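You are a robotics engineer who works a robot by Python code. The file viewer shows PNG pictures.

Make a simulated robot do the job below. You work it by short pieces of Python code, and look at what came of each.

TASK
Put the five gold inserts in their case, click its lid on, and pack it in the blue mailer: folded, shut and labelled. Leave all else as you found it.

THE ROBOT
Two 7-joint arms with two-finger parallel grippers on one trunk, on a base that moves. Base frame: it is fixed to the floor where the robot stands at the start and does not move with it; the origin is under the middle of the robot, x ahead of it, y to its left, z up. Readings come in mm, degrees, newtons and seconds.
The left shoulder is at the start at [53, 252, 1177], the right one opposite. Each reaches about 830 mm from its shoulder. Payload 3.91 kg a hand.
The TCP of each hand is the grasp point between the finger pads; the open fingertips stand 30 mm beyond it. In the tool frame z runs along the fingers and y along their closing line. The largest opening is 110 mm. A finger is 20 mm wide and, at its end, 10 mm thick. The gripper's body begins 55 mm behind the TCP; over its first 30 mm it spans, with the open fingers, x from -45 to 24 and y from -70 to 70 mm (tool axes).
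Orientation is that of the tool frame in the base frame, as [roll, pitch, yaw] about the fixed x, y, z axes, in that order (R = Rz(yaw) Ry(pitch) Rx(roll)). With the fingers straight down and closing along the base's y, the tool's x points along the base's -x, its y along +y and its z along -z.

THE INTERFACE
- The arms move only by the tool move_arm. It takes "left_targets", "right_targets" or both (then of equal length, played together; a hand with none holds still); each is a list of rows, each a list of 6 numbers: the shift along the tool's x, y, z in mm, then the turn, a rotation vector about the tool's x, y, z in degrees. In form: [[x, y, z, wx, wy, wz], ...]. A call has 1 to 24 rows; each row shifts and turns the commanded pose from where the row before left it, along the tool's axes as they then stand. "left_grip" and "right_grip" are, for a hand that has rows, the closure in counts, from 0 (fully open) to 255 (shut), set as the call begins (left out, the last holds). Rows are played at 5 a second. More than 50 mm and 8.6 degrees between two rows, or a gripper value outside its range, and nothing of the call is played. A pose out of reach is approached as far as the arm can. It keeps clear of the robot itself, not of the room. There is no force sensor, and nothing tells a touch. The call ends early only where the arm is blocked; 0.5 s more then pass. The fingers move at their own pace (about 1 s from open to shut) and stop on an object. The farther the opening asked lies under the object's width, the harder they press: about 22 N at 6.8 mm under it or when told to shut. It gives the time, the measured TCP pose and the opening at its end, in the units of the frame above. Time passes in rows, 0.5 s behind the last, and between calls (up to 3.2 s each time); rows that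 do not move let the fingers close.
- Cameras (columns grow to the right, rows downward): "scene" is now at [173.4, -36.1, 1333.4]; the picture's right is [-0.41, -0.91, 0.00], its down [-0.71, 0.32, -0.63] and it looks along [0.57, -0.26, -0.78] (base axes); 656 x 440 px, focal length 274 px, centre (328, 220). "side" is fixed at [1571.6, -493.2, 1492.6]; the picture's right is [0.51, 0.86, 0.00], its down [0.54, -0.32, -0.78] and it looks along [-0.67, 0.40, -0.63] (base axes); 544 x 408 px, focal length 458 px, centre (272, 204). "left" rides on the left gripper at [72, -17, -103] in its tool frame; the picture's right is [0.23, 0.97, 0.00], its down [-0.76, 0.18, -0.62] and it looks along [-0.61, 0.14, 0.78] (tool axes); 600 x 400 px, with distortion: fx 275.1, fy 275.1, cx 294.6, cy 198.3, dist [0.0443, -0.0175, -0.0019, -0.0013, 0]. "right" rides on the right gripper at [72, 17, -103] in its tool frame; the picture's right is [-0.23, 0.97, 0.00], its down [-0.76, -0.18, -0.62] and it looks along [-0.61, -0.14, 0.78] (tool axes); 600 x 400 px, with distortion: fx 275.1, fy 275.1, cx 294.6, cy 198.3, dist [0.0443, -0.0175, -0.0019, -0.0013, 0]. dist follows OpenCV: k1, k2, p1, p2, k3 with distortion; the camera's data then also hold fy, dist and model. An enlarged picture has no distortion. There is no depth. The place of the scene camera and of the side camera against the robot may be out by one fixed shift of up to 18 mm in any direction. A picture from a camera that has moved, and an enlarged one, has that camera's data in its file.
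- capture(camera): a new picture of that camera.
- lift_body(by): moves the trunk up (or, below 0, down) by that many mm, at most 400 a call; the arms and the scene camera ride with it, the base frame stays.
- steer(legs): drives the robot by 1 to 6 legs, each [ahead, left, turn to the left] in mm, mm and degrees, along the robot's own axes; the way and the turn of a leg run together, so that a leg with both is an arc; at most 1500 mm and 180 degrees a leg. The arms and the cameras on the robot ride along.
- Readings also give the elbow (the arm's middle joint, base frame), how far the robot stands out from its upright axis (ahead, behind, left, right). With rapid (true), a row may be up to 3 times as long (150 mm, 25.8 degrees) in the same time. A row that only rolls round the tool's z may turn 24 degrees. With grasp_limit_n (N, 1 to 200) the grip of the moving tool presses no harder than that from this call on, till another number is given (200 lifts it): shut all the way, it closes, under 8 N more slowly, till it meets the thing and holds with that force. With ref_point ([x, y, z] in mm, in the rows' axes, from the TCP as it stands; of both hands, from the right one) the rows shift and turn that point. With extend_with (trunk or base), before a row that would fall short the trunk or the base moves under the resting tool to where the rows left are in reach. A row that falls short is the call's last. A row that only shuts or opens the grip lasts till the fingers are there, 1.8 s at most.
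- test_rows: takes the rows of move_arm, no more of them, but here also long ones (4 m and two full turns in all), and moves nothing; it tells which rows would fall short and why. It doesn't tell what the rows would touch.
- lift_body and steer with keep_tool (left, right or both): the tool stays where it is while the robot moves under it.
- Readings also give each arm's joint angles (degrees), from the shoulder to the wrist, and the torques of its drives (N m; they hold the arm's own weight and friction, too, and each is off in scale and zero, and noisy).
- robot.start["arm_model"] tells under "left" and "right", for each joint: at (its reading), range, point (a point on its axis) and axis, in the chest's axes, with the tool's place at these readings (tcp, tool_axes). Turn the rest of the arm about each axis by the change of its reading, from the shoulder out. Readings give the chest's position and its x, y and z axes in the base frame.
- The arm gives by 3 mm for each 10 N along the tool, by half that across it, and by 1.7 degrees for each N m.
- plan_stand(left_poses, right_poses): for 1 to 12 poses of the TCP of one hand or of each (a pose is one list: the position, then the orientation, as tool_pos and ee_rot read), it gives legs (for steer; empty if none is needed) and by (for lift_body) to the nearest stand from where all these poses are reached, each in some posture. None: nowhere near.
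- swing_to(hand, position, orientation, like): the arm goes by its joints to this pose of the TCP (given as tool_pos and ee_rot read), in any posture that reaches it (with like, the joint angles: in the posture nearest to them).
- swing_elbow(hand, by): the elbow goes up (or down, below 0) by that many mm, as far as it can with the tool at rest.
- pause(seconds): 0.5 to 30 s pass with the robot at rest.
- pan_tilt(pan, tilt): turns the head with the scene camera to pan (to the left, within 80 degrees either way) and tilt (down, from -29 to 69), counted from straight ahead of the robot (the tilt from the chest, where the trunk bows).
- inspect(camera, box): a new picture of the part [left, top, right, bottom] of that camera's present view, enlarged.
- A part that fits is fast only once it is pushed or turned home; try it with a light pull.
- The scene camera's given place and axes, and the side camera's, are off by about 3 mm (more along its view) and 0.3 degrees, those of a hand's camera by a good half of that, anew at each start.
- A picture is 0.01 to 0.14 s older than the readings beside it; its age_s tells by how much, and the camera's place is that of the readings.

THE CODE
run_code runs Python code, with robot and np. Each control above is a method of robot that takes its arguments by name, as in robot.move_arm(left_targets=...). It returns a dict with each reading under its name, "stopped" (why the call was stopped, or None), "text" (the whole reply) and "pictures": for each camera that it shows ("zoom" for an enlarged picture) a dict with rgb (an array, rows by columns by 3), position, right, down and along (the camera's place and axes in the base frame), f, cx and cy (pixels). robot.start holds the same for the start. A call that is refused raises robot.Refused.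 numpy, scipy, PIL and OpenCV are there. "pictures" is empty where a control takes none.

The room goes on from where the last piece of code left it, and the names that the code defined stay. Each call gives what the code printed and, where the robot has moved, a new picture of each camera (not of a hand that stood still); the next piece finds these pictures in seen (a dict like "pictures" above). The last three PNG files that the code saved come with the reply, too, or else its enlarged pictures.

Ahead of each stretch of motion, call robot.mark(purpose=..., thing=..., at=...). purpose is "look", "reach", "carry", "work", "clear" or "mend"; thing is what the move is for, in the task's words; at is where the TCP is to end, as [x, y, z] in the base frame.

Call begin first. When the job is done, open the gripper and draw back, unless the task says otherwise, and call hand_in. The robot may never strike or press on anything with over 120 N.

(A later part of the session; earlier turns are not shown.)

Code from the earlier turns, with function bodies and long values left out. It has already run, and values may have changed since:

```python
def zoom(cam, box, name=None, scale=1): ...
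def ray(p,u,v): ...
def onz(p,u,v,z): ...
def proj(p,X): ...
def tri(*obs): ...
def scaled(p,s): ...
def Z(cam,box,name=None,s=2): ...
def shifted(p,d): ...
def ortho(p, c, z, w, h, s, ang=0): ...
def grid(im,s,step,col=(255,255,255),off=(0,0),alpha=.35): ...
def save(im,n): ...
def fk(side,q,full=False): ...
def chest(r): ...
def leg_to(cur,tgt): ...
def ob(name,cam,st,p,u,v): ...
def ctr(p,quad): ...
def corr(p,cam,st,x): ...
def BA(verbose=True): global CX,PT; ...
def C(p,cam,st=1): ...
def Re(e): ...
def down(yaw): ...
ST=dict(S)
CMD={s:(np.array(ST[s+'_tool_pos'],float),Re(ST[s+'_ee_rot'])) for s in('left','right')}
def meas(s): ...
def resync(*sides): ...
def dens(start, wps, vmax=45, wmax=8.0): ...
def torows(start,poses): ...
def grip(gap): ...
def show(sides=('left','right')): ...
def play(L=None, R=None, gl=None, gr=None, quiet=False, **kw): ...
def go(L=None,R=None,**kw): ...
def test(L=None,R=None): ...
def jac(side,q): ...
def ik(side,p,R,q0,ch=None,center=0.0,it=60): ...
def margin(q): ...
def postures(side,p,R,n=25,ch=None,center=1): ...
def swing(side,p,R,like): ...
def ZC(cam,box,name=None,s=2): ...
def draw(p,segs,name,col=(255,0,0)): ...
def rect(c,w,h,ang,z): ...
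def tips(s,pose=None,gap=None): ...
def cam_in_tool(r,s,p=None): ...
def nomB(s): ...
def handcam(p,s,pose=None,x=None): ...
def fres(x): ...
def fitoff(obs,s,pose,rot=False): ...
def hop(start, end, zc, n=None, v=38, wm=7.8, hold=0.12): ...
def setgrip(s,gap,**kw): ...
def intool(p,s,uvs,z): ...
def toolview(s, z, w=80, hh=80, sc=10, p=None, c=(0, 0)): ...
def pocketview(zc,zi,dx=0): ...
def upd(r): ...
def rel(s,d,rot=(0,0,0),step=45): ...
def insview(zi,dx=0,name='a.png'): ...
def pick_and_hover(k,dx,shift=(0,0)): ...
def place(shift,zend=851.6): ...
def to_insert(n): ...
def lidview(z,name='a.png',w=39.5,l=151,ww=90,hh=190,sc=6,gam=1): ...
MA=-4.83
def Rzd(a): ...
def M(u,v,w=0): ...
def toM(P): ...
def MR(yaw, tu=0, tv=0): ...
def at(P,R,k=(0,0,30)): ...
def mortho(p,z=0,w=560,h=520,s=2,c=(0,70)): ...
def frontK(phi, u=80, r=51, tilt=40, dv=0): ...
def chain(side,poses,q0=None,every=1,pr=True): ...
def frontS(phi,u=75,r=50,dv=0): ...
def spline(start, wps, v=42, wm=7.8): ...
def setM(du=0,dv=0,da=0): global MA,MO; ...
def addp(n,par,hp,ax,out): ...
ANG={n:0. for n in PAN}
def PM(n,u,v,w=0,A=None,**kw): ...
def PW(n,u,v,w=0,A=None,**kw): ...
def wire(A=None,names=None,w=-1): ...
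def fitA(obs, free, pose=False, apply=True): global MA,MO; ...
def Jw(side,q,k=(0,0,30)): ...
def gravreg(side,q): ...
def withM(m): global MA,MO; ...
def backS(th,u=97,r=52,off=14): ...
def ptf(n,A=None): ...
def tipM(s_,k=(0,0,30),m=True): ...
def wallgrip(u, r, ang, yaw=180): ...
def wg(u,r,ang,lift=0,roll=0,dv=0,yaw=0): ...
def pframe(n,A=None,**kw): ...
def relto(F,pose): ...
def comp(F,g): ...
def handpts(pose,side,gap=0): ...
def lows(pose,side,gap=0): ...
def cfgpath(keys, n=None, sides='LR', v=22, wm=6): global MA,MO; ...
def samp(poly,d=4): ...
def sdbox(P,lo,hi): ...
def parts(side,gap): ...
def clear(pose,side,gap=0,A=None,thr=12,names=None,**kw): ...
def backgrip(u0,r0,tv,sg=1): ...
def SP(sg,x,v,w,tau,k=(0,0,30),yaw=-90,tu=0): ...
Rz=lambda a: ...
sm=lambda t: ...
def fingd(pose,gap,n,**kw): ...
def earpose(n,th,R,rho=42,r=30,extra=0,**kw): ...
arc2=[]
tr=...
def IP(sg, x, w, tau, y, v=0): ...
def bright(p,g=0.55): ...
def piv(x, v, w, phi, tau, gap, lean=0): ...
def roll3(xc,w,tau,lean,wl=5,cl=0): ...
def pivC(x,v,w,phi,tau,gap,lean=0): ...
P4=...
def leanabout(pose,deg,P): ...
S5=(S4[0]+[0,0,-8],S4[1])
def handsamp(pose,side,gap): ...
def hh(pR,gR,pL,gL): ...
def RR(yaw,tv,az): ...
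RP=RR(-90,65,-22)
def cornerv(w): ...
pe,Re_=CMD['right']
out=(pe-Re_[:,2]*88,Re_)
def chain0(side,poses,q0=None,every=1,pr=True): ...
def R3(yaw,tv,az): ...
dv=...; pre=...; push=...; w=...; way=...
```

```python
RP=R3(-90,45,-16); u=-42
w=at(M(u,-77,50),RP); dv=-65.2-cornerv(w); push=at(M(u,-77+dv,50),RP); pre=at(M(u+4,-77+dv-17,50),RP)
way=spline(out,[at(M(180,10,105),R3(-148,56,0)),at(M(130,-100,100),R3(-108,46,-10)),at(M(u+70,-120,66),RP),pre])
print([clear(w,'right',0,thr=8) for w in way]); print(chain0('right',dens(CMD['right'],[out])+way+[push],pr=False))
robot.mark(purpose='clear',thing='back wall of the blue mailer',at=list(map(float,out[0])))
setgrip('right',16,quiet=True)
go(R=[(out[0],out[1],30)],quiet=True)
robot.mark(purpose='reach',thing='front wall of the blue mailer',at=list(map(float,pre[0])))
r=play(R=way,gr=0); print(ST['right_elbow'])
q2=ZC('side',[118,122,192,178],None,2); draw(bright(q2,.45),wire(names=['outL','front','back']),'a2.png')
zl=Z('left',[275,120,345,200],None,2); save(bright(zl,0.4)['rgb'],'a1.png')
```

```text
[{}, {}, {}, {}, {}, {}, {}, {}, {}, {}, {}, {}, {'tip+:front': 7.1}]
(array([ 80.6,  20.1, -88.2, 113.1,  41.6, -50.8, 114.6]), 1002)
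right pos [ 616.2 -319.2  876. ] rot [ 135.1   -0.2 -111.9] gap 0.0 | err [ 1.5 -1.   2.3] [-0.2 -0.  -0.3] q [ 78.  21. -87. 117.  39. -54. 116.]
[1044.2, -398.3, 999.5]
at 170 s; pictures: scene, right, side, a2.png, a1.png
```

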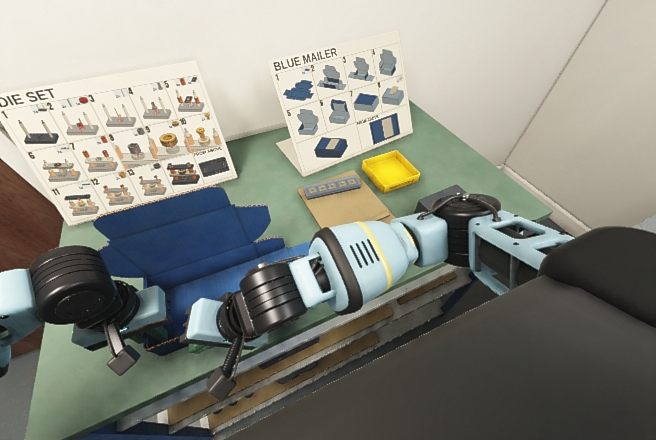

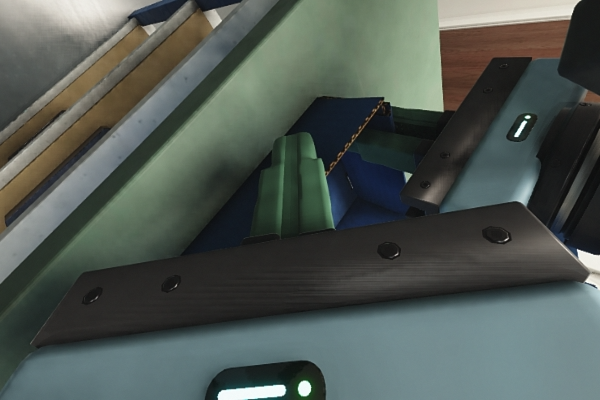

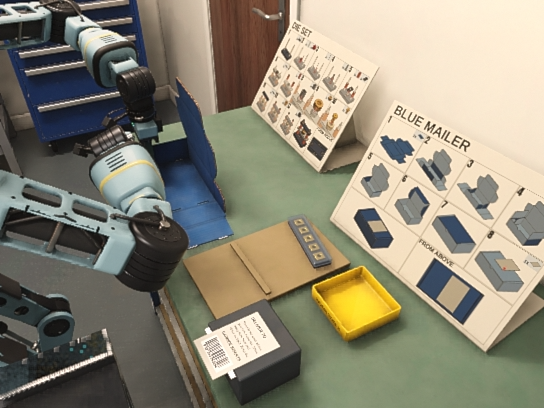

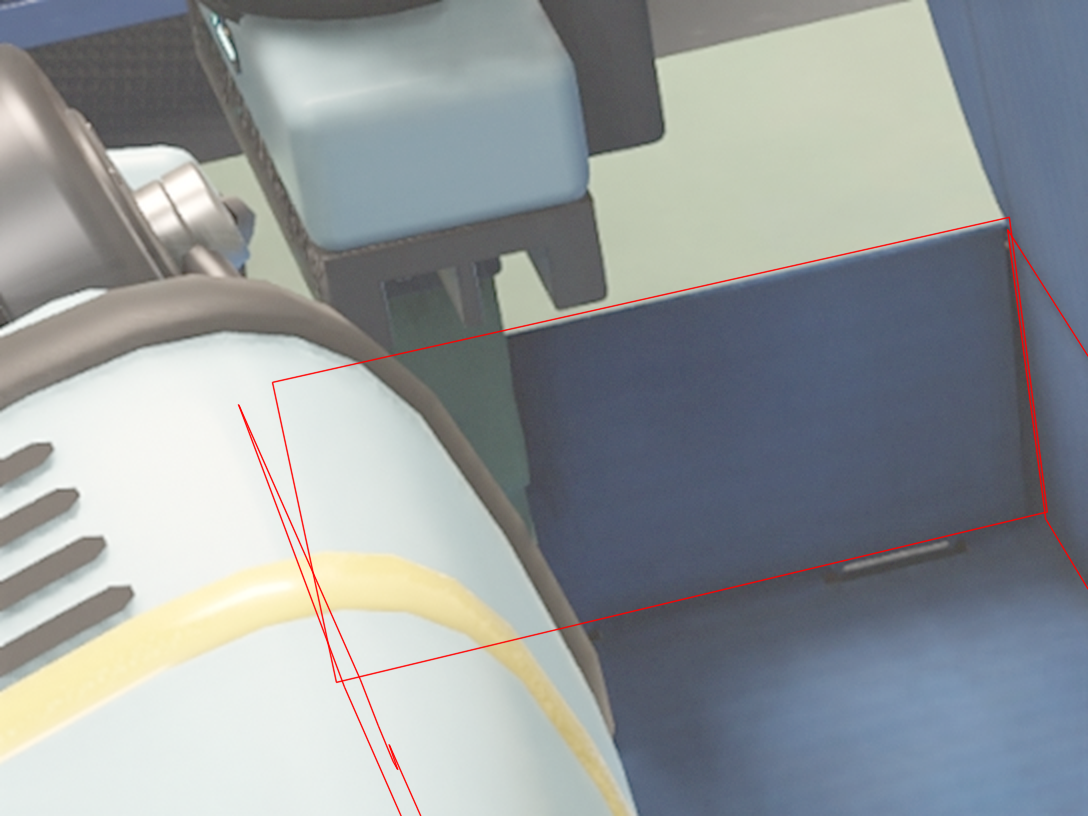

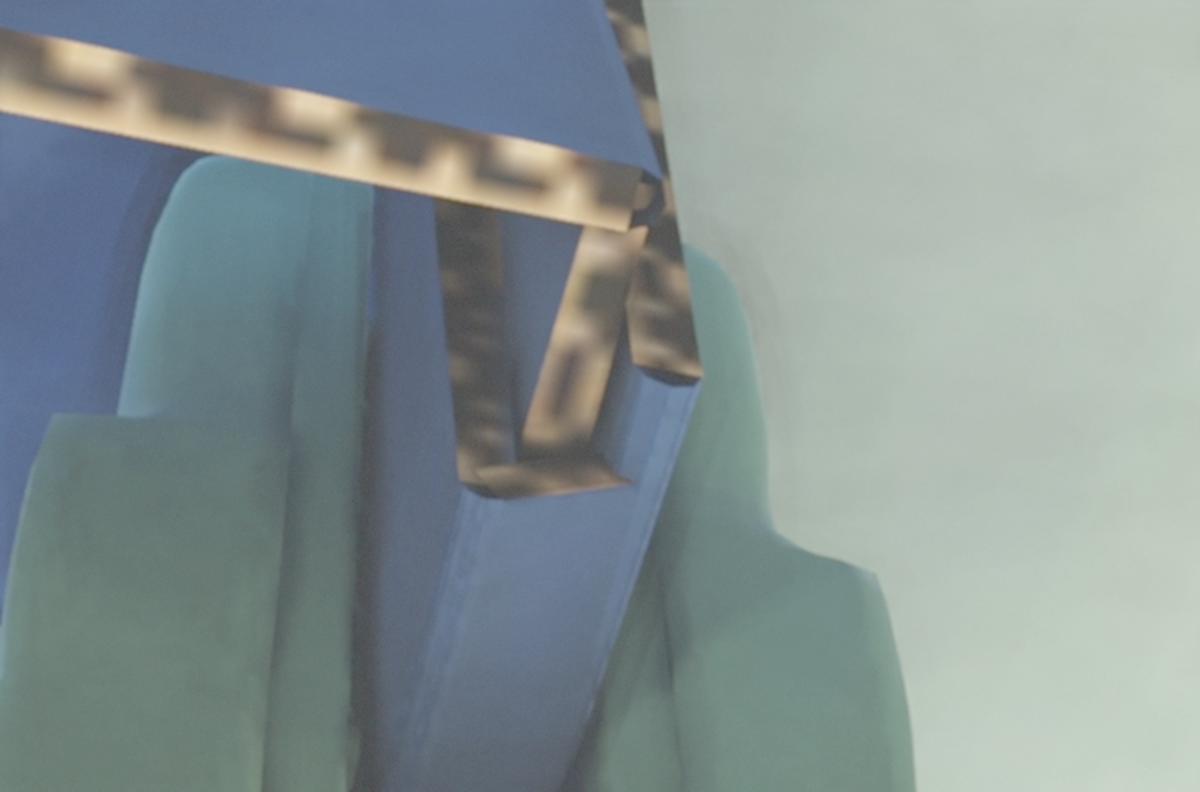

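```python
Lp=[(S5[0]+[0,0,-d],S5[1]) for d in(4,8,8,8,10,12,14)]
Rp=[(pre[0]+(push[0]-pre[0])*t,RP) for t in(.35,.6,.8,1,1,1,1)]
robot.mark(purpose='work',thing='front wall and left inner wall of the blue mailer',at=list(map(float,push[0])))
r=play(L=Lp,R=Rp)
q2=ZC('side',[150,125,194,172],None,2); save(bright(q2,.4)['rgb'],'a2.png')
zl=Z('left',[275,120,345,200],None,2); save(bright(zl,0.4)['rgb'],'a1.png')
q1=ZC('scene',[125,250,215,380],None,2); draw(bright(q1,.5),wire(names=['base','outL','front','back']),'a3.png')
print(tipM('left'),tipM('right'),tipM('right',m=False))
```

```text
left pos [ 532.  -248.6  844.3] rot [179.6   0.3 -95.1] gap 8.9 | err [-0.4  2.3  9.8] [ 0.3 -0.3  0.4] q [ 102.   42. -103.  111.   75.  -75.   72.]
right pos [ 613.7 -305.3  876.3] rot [ 135.2   -0.6 -111.4] gap 0.0 | err [ 1.4 -4.4  2.6] [-0.6  0.   0.2] q [ 79.  20. -86. 114.  43. -52. 113.]
[-106.9  -38.3   11.8] [-40.2 -81.3  52.5] [-42.  -76.8  50. ]
at 171 s; pictures: scene, right, left, side, a2.png, a1.png, a3.png
```

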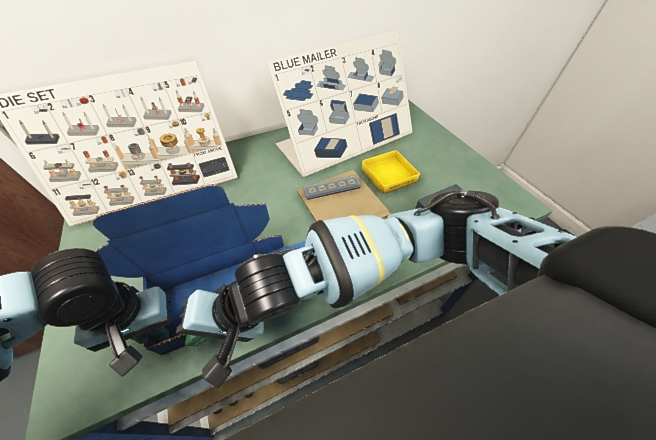

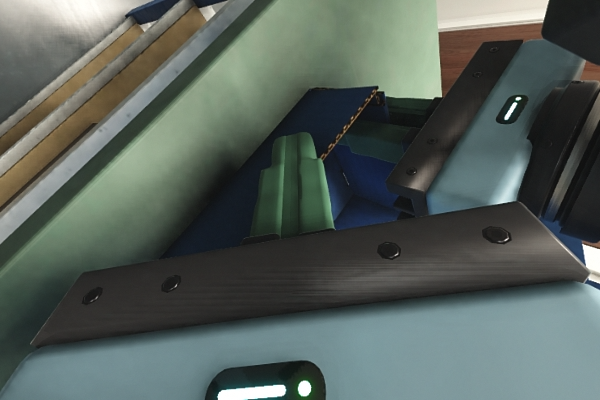

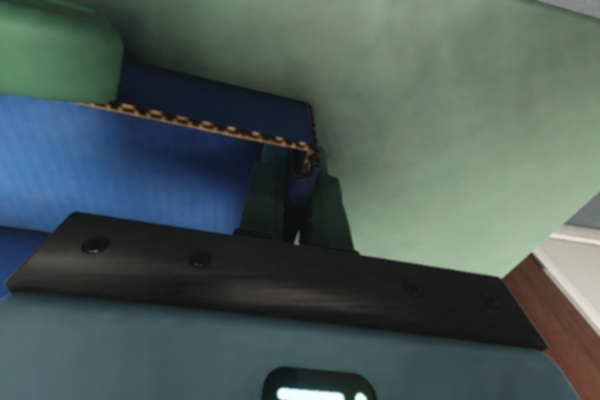

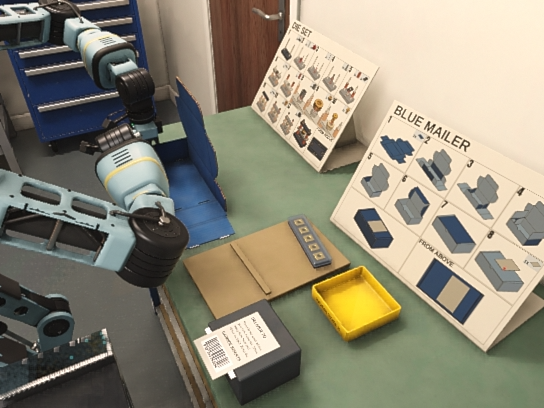

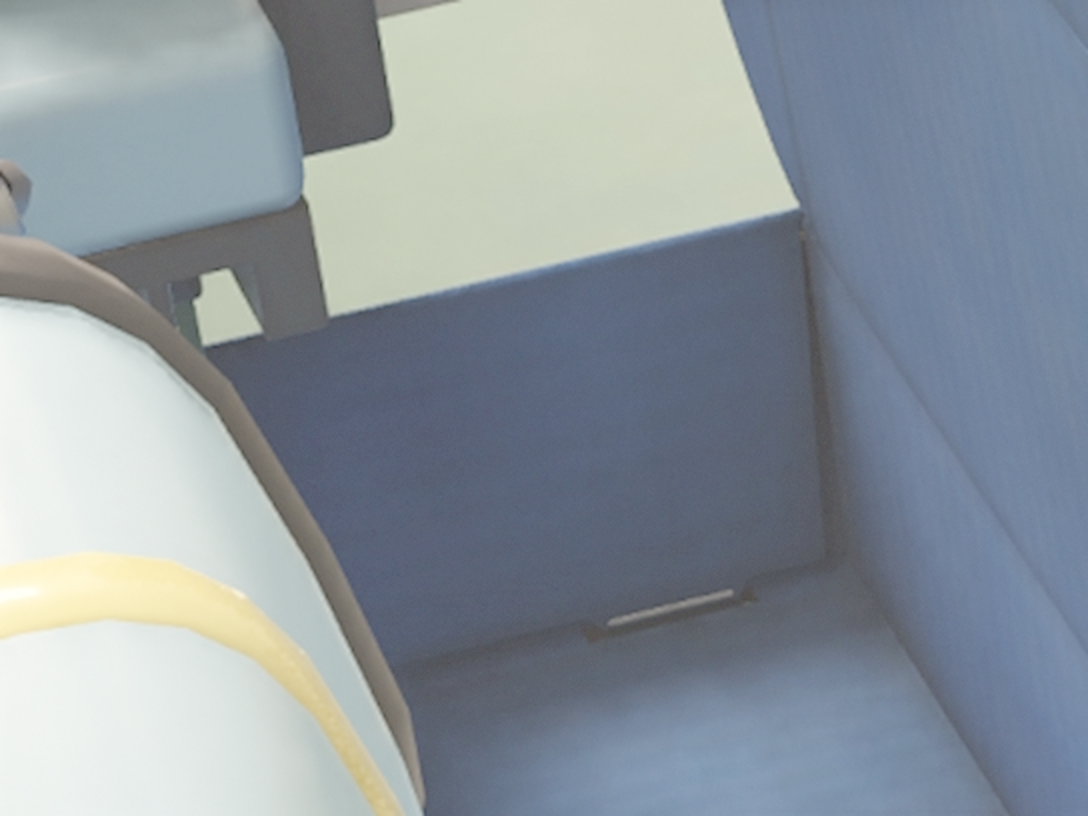

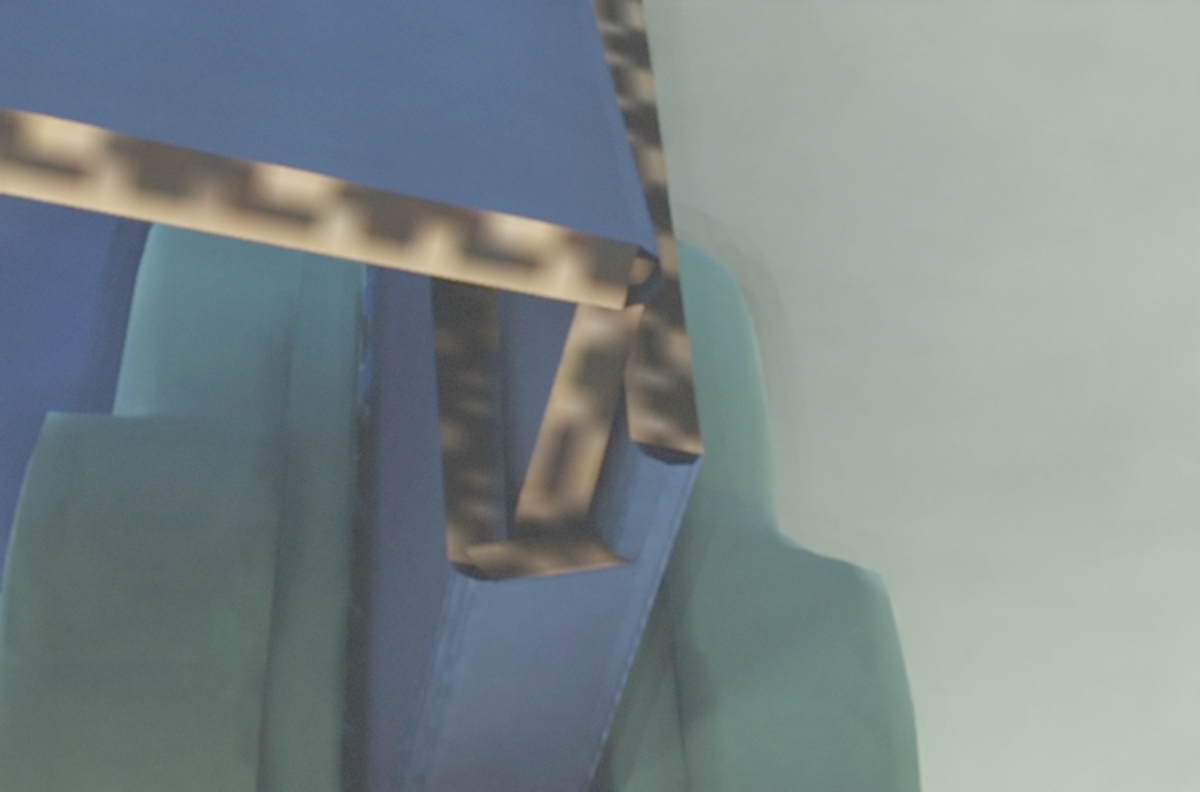

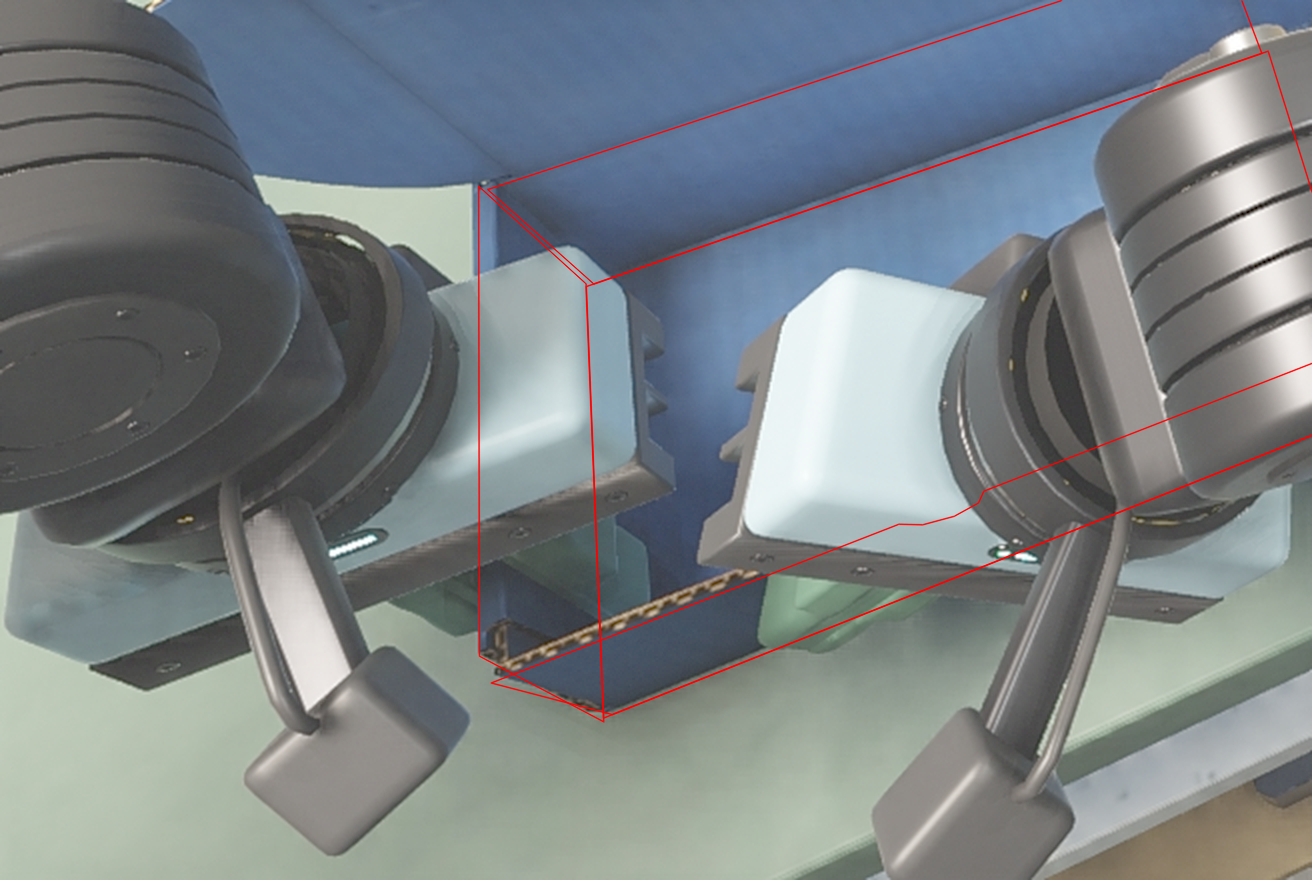

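```python
def eargrip(u0,r0,sv=-1):
    # pinch from above on a right ear; pose in the ear's frame, camera toward the wall's middle
    z=np.array([0,-sv*1.0,0]); x=np.array([-1.0,0,0]); R=np.c_[x,np.cross(z,x),z]
    return (np.array([u0,sv*(66.5+r0),-1.25])-30*z,R)
GE=eargrip(133,13)
e=comp(pframe('feR'),GE); ab=(e[0]-e[1][:,2]*60,e[1])
p0,R0=CMD['right']
way=spline(CMD['right'],[(p0+Rzd(MA)@[12,-22,12],R0),at(M(70,-105,95),R3(-145,20,-8)),ab])
path=way+dens(ab,[(e[0],e[1],22)])
for i,w in enumerate(path): print(i,toM(w[0]+w[1]@[0,0,30]),clear(w,'right',22,thr=8))
q,z=chain0('right',path,every=4); print(z)
fold=[comp(pframe('feR',front=90,feR=a),GE) for a in range(0,145,12)]
print(chain0('right',fold,q0=q,every=4)); print([clear(w,'right',2.5,thr=8,front=90,feR=a,names=['front','base','lid','back','flR','outR','beR']) for w,a in zip(fold,range(0,145,12))][-4:],hh(fold[-1],3,meas('left'),9))
print(test(R=path[::2]+[path[-1]]+fold[::2]))
```

```text
0 [-20.5 -93.4  62.9] {}
1 [ -4.  -97.7  69.5] {}
2 [ 11.2 -99.8  74.9] {}
3 [  25.8 -100.7   79.5] {}
4 [  40.7 -100.4   82.8] {}
5 [ 56.  -98.8  84.5] {}
6 [ 71.4 -95.9  84.5] {}
7 [ 87.  -92.   83.1] {}
8 [102.5 -87.2  80.4] {}
9 [117.8 -81.7  76.6] {}
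10 [133.  -75.6  71.9] {}
11 [133.  -73.2  52.1] {}
12 [133.  -70.8  32.2] {}
13 [133.  -68.3  12.4] {}
0 [ 79.  22. -85. 119.  42. -59. 120.] 0.0 elbow [1054. -400. 1003.] wrist [ 748. -369. 1029.]
4 [ 80.  24. -77. 124.  54. -80. 144.] 0.0 elbow [1064. -397. 1016.] wrist [ 764. -366. 1081.]
8 [ 82.  24. -75. 122.  59. -97. 168.] 0.0 elbow [1065. -392. 1025.] wrist [ 768. -349. 1098.]
12 [  68.   20.  -66.  116.   46. -109.  169.] 0.0 elbow [1044. -427.  964.] wrist [ 765. -331. 1053.]
13 [  67.   21.  -68.  114.   44. -106.  168.] 0.0 elbow [1046. -433.  959.] wrist [ 765. -329. 1033.]
959
0 [  68.   19.  -65.  109.   51. -107.  165.] 0.0 elbow [1039. -427.  961.] wrist [ 768. -300. 1035.]
4 [  77.   20.  -73.  104.   58. -100.  119.] 0.0 elbow [1042. -400.  997.] wrist [ 761. -279. 1035.]
8 [ 83.  17. -80. 100.  63. -95.  74.] 0.0 elbow [1029. -378. 1024.] wrist [ 740. -270. 1035.]
12 [ 88.  15. -87.  99.  66. -90.  31.] 0.0 elbow [1016. -364. 1045.] wrist [ 720. -279. 1035.]
(array([ 88.2,  15. , -87. ,  99.2,  66.5, -90.3,  30.7]), 961)
[{}, {'sh+:front': 5.9}, {'tip+:front': 5.0, 'sh+:front': 0.8}, {'tip+:front': 1.3, 'sh+:front': -2.9}] ('body', 65.6)
every row is in reach
at 171 s; pictures: scene, side
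```

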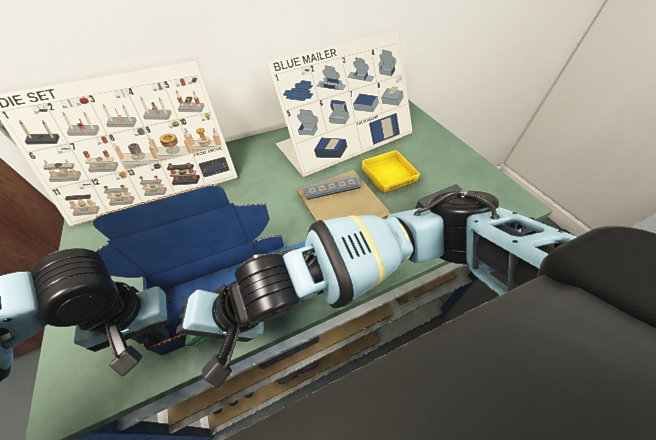

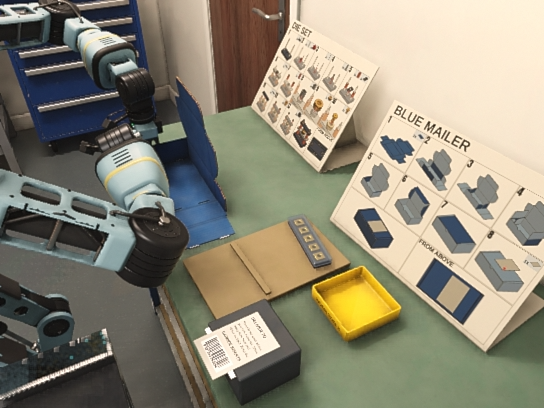

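```python
GE=eargrip(139,13)
e=comp(pframe('feR',feR=14),GE); ab=(e[0]-e[1][:,2]*60,e[1])
way=spline(CMD['right'],[(p0+Rzd(MA)@[12,-22,12],R0),at(M(75,-100,95),R3(-138,20,-8)),ab])
path=way+dens(ab,[(e[0],e[1],22)])
print([clear(w,'right',36,thr=6) for w in path]); print(chain0('right',path,every=20))
Lz=(CMD['left'][0]+[0,0,9.5],CMD['left'][1])
robot.mark(purpose='mend',thing='front wall of the blue mailer',at=list(map(float,e[0])))
play(R=way[:2],L=[Lz,Lz],quiet=True)
play(R=way[2:],gr=36)
print(ST['right_elbow'])
q1=ZC('scene',[125,215,345,390],None,2); draw(bright(q1,.6),wire(names=['base','outL','front','back','feR','outR','inR']),'a1.png')
pr=handcam(robot.capture(camera='right')['pictures']['right'],'right',meas('right')); draw(bright(pr),wire(names=['front','feR','outR','base']),'a2.png')
```

```text
[{}, {}, {}, {}, {}, {}, {}, {}, {}, {}, {'tip-:feR': 5.7}, {'tip-:feR': 5.7}, {'tip-:feR': 5.8, 'sh-:feR': 5.7}]
0 [ 79.  22. -85. 119.  43. -59. 120.] 0.0 elbow [1055. -400. 1005.] wrist [ 749. -368. 1030.]
12 [ 82.  25. -83. 113.  55. -94. 162.] 0.0 elbow [1070. -396. 1022.] wrist [ 771. -321. 1034.]
(array([ 81.8,  24.9, -82.7, 113.1,  55.2, -94.4, 161.8]), 1005)
right pos [ 773.5 -304.8  905.8] rot [ 173.1    1.6 -171.6] gap 36.0 | err [1.1 0.4 0.6] [0.1 0.1 0.1] q [  86.   25.  -78.  119.   62. -101.  165.]
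[1070.0, -380.1, 1042.6]
code22:9: RuntimeWarning: invalid value encountered in cast
  else: cv2.polylines(im,[np.round(uv*16).astype(np.int32)],False,col,1,cv2.LINE_AA,4)
at 176 s; pictures: scene, right, side, a1.png, a2.png
```

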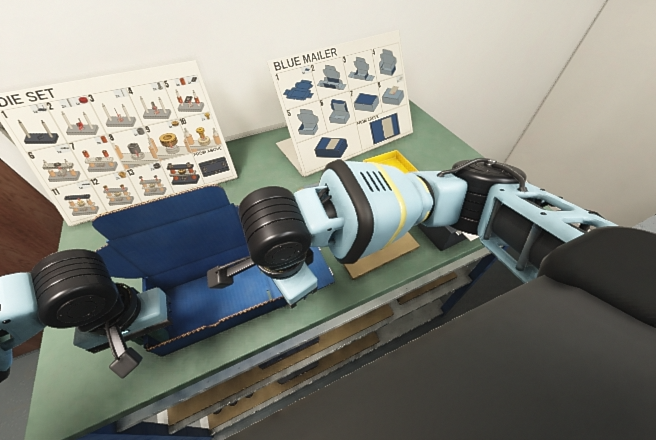

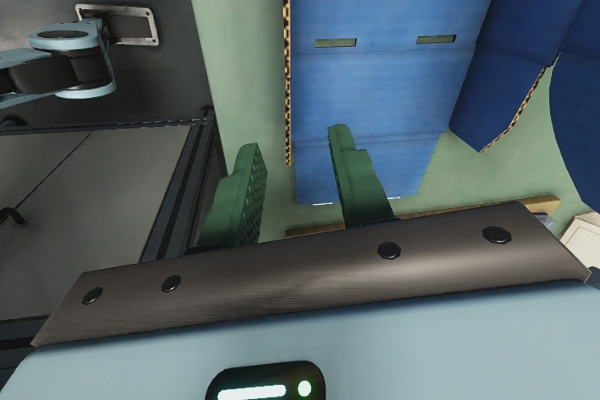

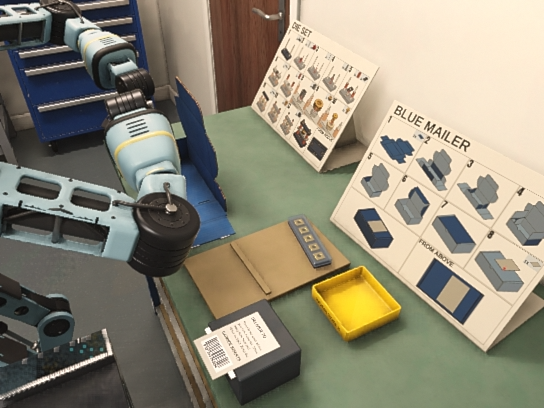

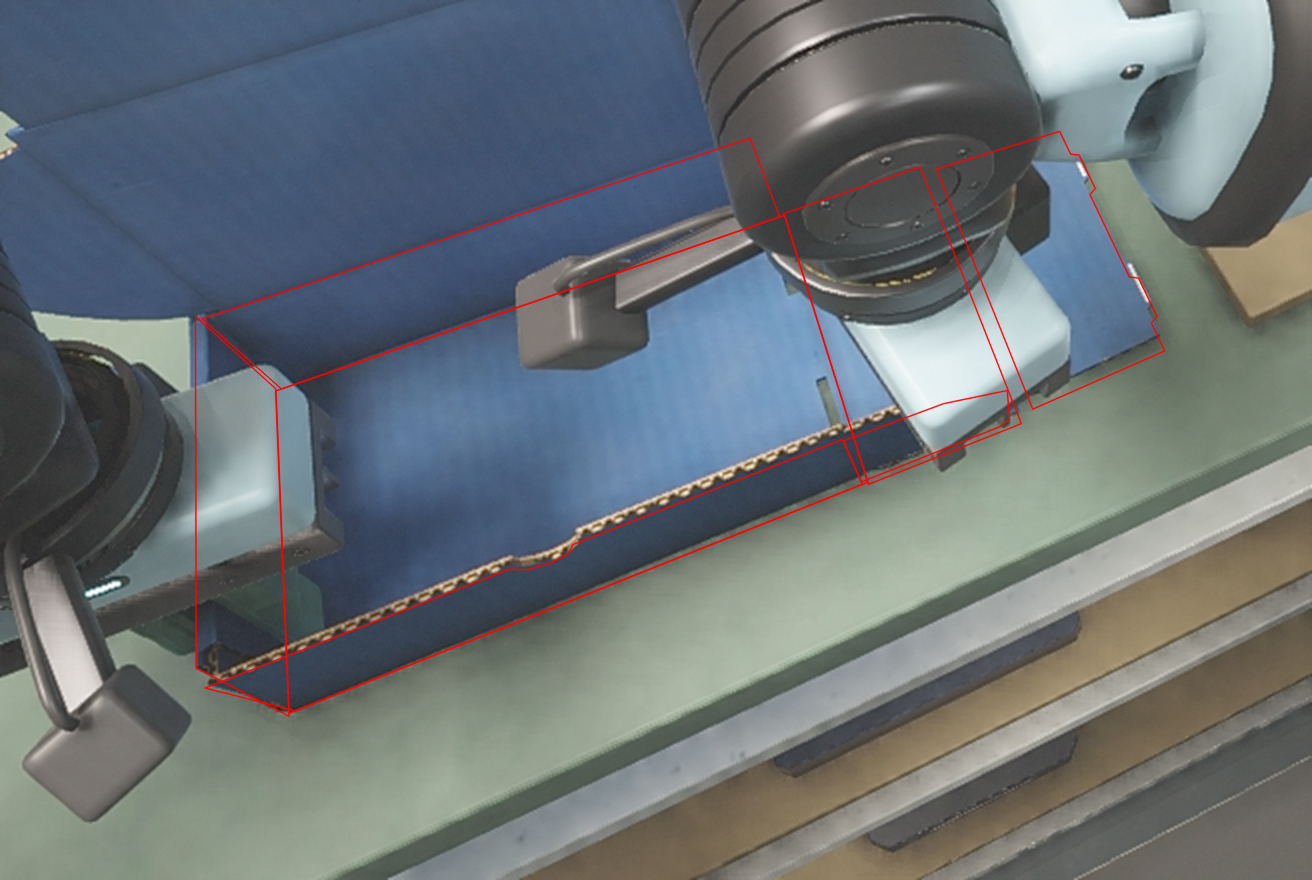

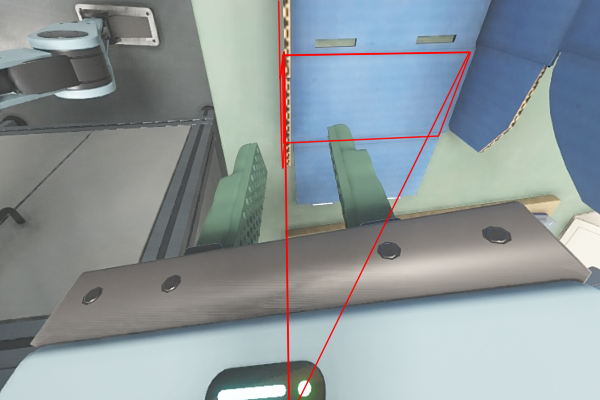

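```python
obs=[(pr,'base',(101.8,-35,0),(335.5,42.5)),(pr,'base',(101.8,35,0),(436,39.5)),(pr,'inR',(239,-61),(296,204)),(pr,'feR',(167.5,-112),(289,166)),(q1,'front',(-10.5,-129.5),(512,558)),(q1,'front',(10.5,-129.5),(580,531)),(q1,'front',(-105.3,-129.5),(212,682)),(q1,'base',(-107.5,-66.5),(290,710)),(q1,'inR',(239,-61),(1158,339)),(q1,'back',(-105.3,129.5),(199,314))]
fitA(obs,['front'],pose=True)
e=comp(pframe('feR',feR=14),GE)
robot.mark(purpose='mend',thing='front wall of the blue mailer',at=list(map(float,e[0])))
go(R=[(e[0],e[1],22)],quiet=True)
setgrip('right',0)
play(L=[CMD['left']],gl=0,grasp_limit_n=8)
ANG['feR']=14; PR='feR'; GR=GE
Ls,Rs=cfgpath([dict(front=91.5)],sides='R',wm=2.5)
play(R=Rs)
zl=Z('left',[275,120,345,200],None,2); save(bright(zl,0.4)['rgb'],'a1.png')
q2=ZC('side',[150,125,194,172],None,2); save(bright(q2,.4)['rgb'],'a2.png'); show()
```

```text
{'front': 83.5} pose [-0.4  2.6  0.8] res [ 0.7  1.8  0.   1.9  0.2  0.3  0.7  1.4 -0.8  0.5 -2.5  1.1 -1.7 -0.2 -0.  -0.3  0.7 -0.3 -0.3  1.2]
right pos [ 773.9 -291.9  845.2] rot [ 173.6    1.5 -171.2] gap 2.4 | err [-0.2  1.2 -0.4] [ 0.1  0.1 -0.3] q [ 82.  25. -82. 112.  56. -94. 160.]
left pos [ 532.3 -250.9  843.9] rot [179.3  -0.1 -95. ] gap 8.7 | err [-0.1  0.  -0.1] [-0.1  0.   0.5] q [ 102.   42. -103.  112.   75.  -75.   72.]
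right pos [ 774.6 -286.2  847.4] rot [-179.9    0.3 -170.9] gap 3.0 | err [0.  0.9 2.6] [ 1.4 -0.4 -0.1] q [ 83.  24. -80. 107.  63. -95. 156.]
left pos [ 533.5 -250.8  845.2] rot [179.3  -0.8 -95.1] gap 9.2 | err [1.1 0.1 1.2] [-0.8  0.1  0.4] q [ 102.   42. -103.  112.   76.  -76.   72.]
right pos [ 774.6 -286.2  847.4] rot [-179.9    0.3 -170.9] gap 3.0 | err [0.  0.9 2.6] [ 1.4 -0.4 -0.1] q [ 83.  24. -80. 107.  63. -95. 156.]
at 179 s; pictures: scene, right, side, a1.png, a2.png
```

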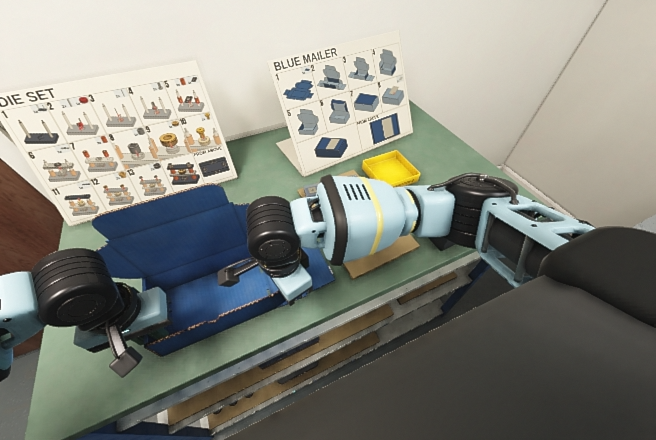

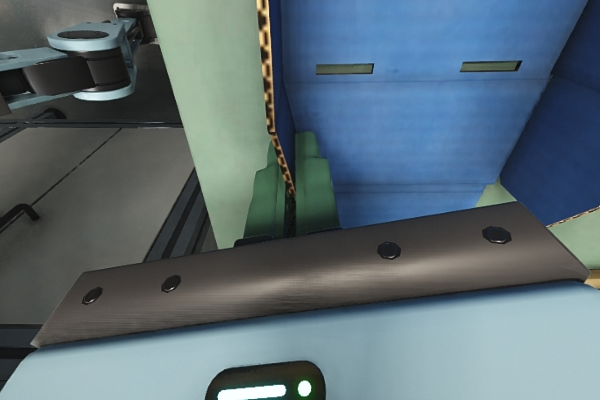

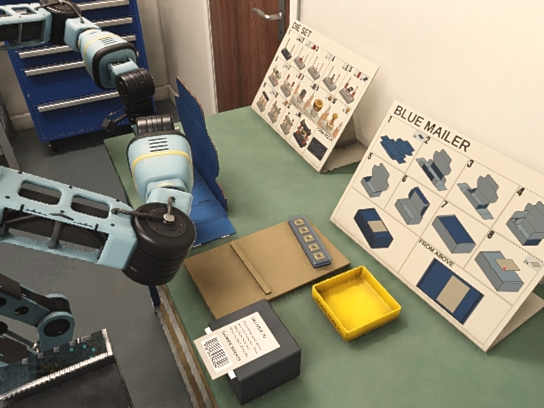

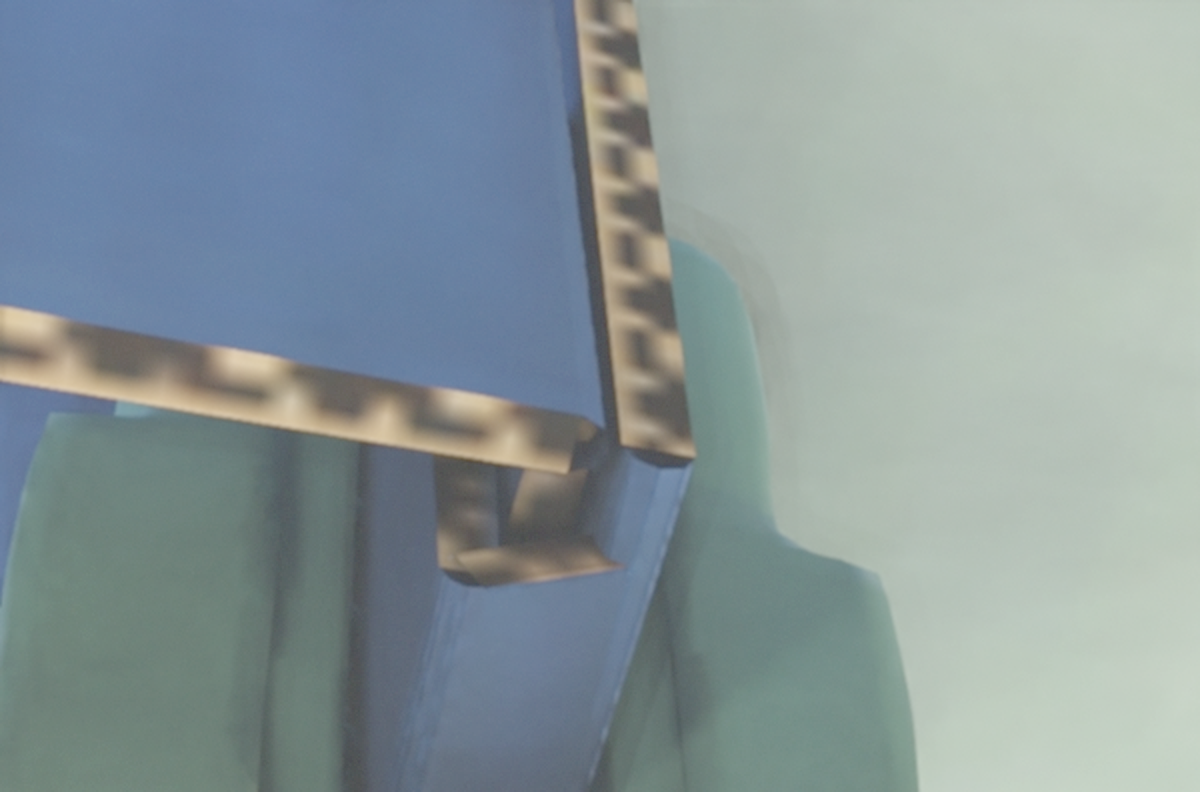

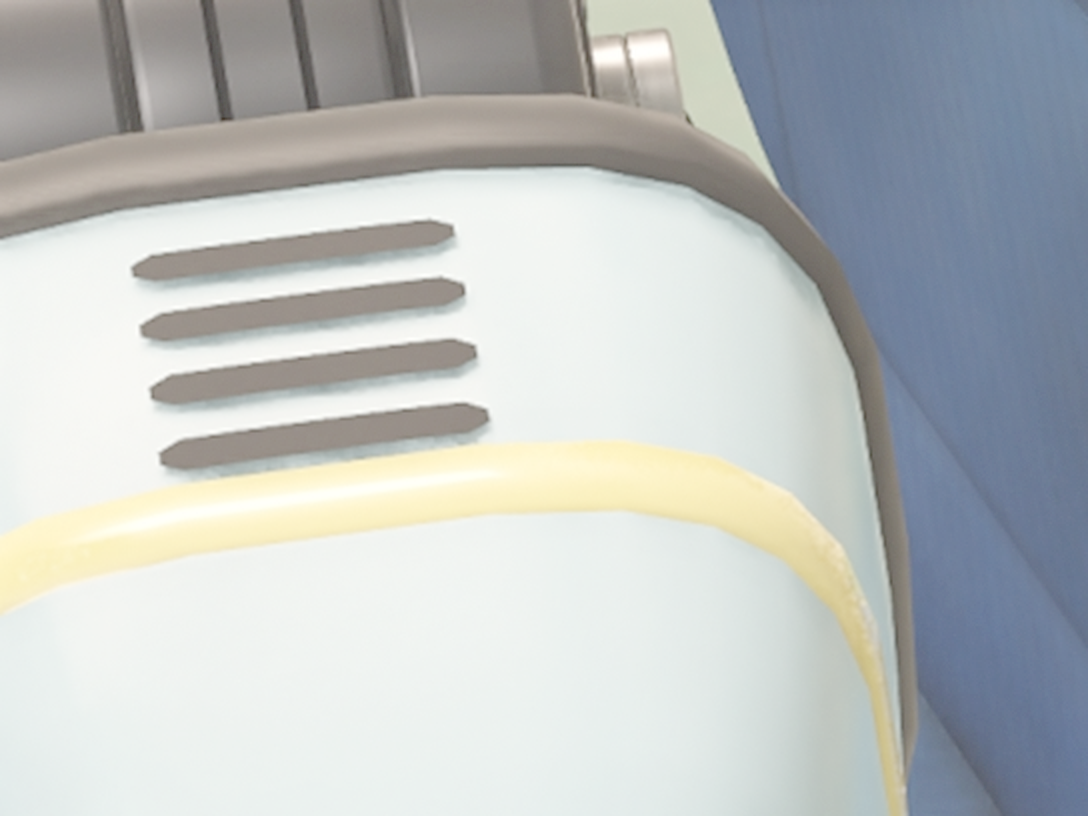

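```python
Lp=[(Lz[0]+[0,0,-d],Lz[1]) for d in(2,6,10,14)]
robot.mark(purpose='work',thing='left inner wall of the blue mailer',at=list(map(float,Lp[-1][0])))
play(L=Lp,gl=0,grasp_limit_n=13)
zl=Z('left',[275,120,345,200],None,2); save(bright(zl,0.4)['rgb'],'a1.png')
q4=ZC('scene',[138,262,186,312],None,2); save(bright(q4,0.45)['rgb'],'a2.png'); show(); print(tipM('left'))
```

```text
left pos [ 532.5 -249.7  836.8] rot [179.5  -0.2 -95.3] gap 9.3 | err [0.1 1.2 6.8] [-0.2 -0.2  0.2] q [ 101.   41. -103.  111.   74.  -75.   72.]
left pos [ 532.5 -249.7  836.8] rot [179.5  -0.2 -95.3] gap 9.3 | err [0.1 1.2 6.8] [-0.2 -0.2  0.2] q [ 101.   41. -103.  111.   74.  -75.   72.]
right pos [ 775.1 -287.2  845. ] rot [-179.    -0.2 -171.2] gap 2.2 | err [ 0.5 -0.1  0.2] [ 0.5 -0.1 -0.4] q [ 82.  24. -80. 106.  64. -95. 156.]
[-106.6  -40.7    4.3]
at 181 s; pictures: scene, left, side, a1.png, a2.png
```

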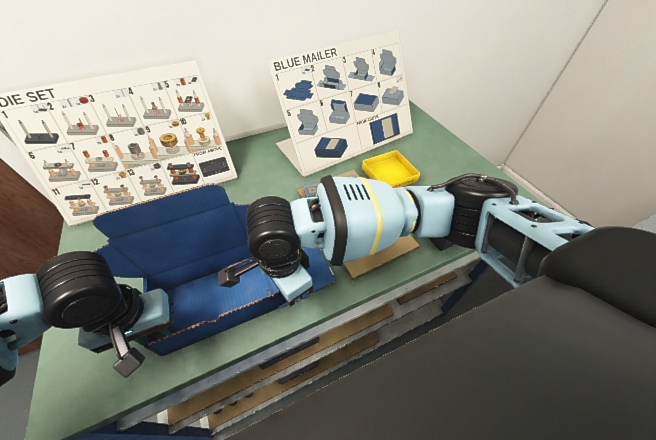

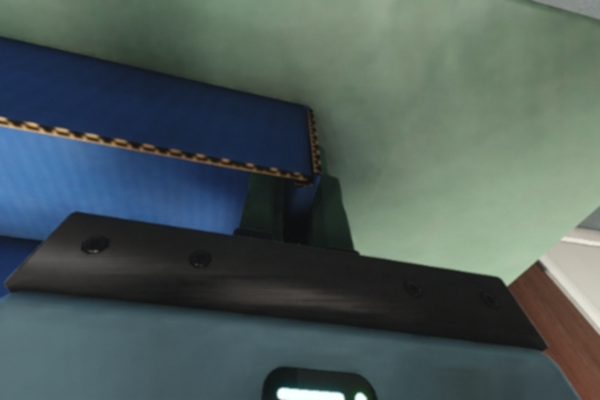

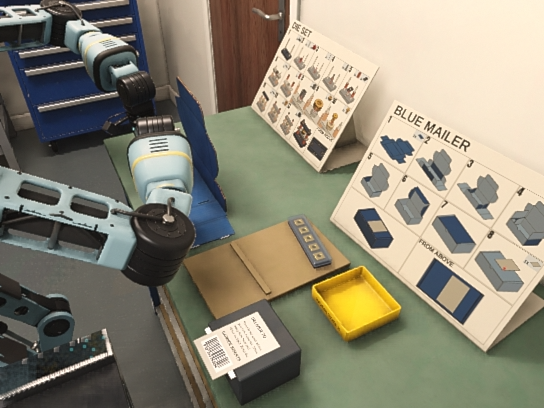

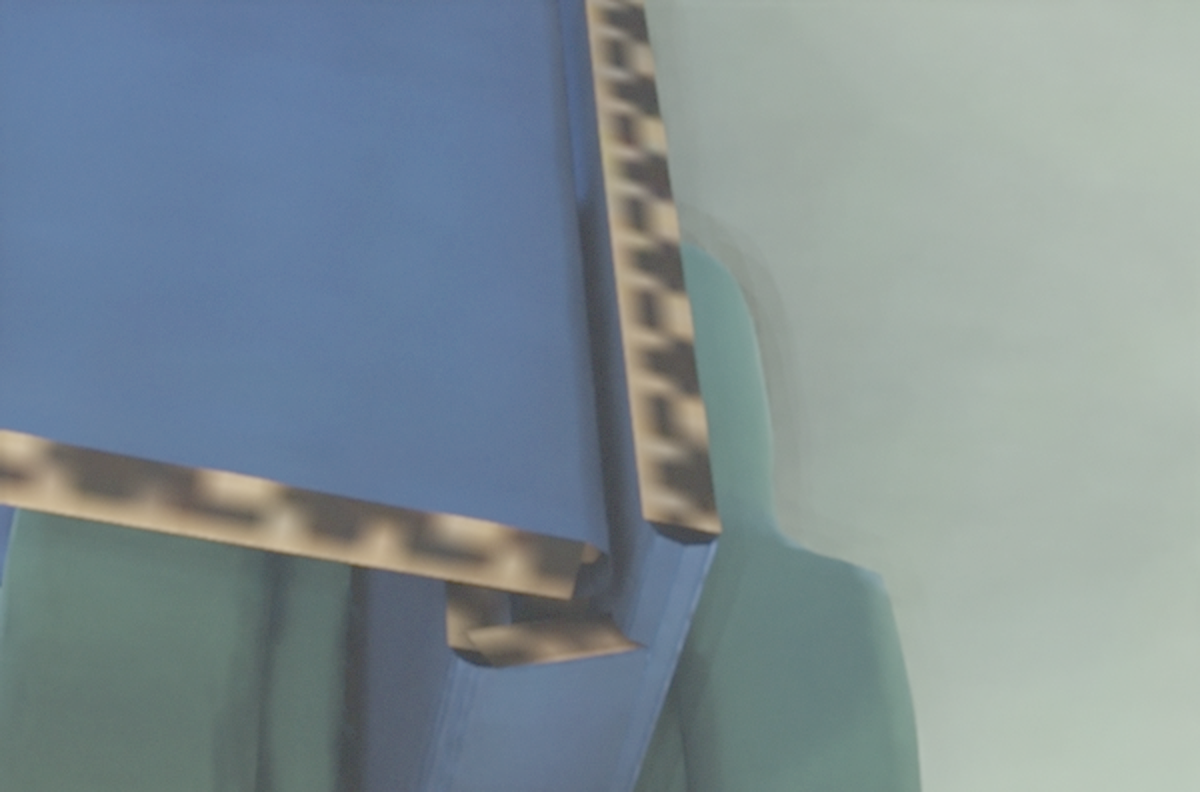

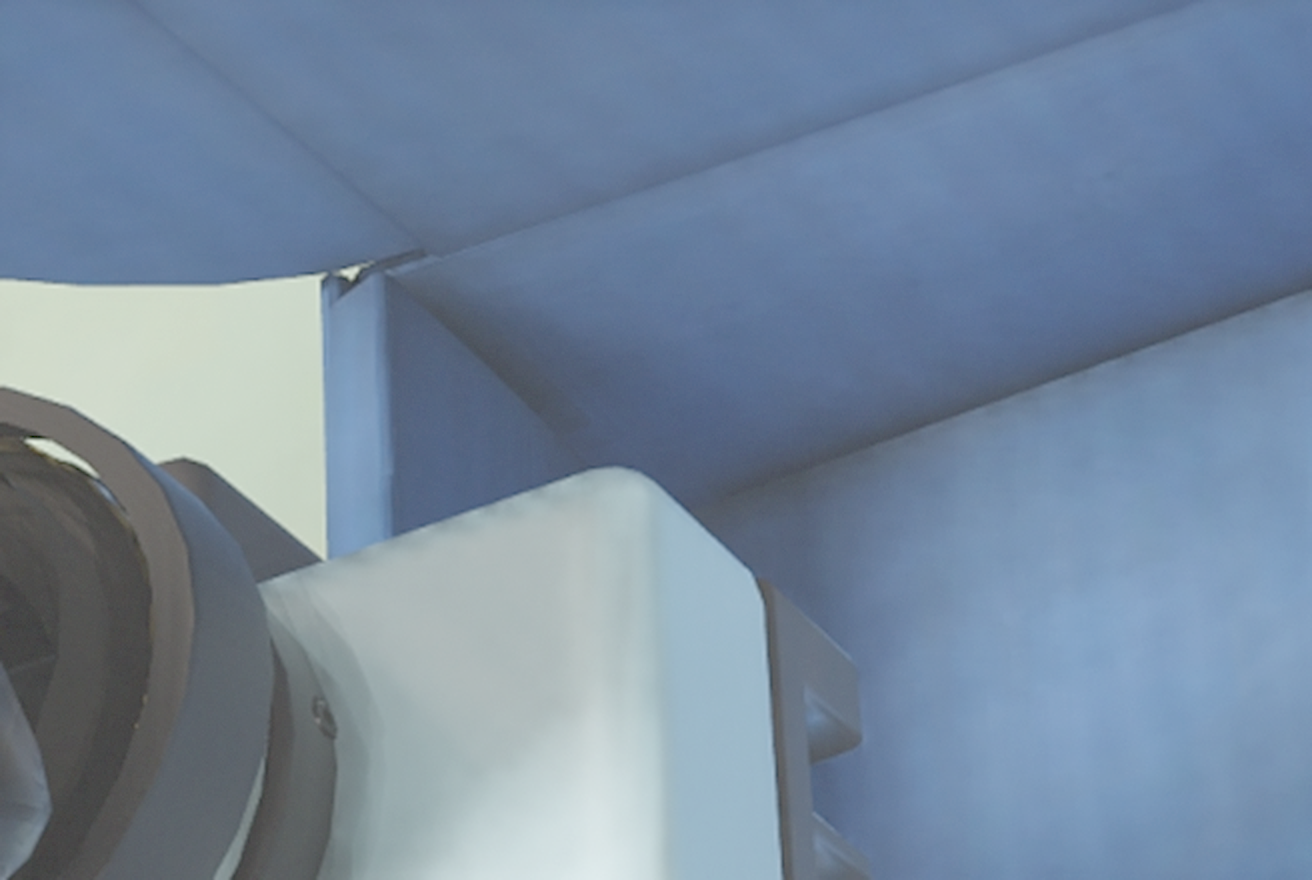

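```python
ANG.update(front=90,back=90)
A1=dict(ANG,feR=70)
PLs=handsamp(meas('left'),'left',9)
def hh2(pR,gR=0):
    P=(PLs-pR[0])@pR[1]; B,S=parts('right',gR)
    d={k:sdbox(P,*b).min() for k,b in B.items()}; d.update({k:np.linalg.norm(P-c,axis=1).min()-r for k,(c,r) in S.items()})
    k=min(d,key=d.get); return k,round(float(d[k]),1)
out_=[]
for tv in(30,38,45,52):
  best=[]
  for yaw in(-120,-105,-90,-75,-60,-45,-30):
    for az in(-40,-30,-20,-12,-4):
      for v in(30,40,50):
        R_=R3(yaw,tv,az); w=at(M(-102,v,68),R_)
        c=clear(w,'right',0,A=A1,thr=30,names=['lid','back','flL','tuck','flR']); c={k:x for k,x in c.items() if k[:3]!='tip'}
        a=min(c.values()) if c else 30; h=hh2(w)
        best.append((min(a,h[1]),yaw,az,v,a,h))
  best.sort(key=lambda b:-b[0]); print(tv,best[:3])
```

```text
30 [(-12.5, -60, -20, 50, -11.6, ('body', -12.5)), (-13.4, -120, -12, 30, -13.4, ('cam', -11.1)), (-13.5, -105, -12, 30, -6.2, ('cam', -13.5))]
38 [(-8.8, -75, -12, 40, -8.8, ('body', -7.9)), (-8.9, -75, -20, 50, -8.9, ('cam', -6.6)), (-9.7, -75, -20, 40, -0.3, ('body', -9.7))]
45 [(-2.5, -90, -12, 30, 2.0, ('body', -2.5)), (-5.6, -75, -20, 40, 3.0, ('body', -5.6)), (-6.0, -75, -20, 50, -6.0, ('body', -4.3))]
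52 [(4.3, -90, -20, 40, 4.3, ('body', 5.8)), (3.9, -90, -12, 30, 3.9, ('body', 4.8)), (0.4, -105, -12, 30, 0.4, ('cam', 1.9))]
at 181 s; pictures: none, as the robot has not moved
```

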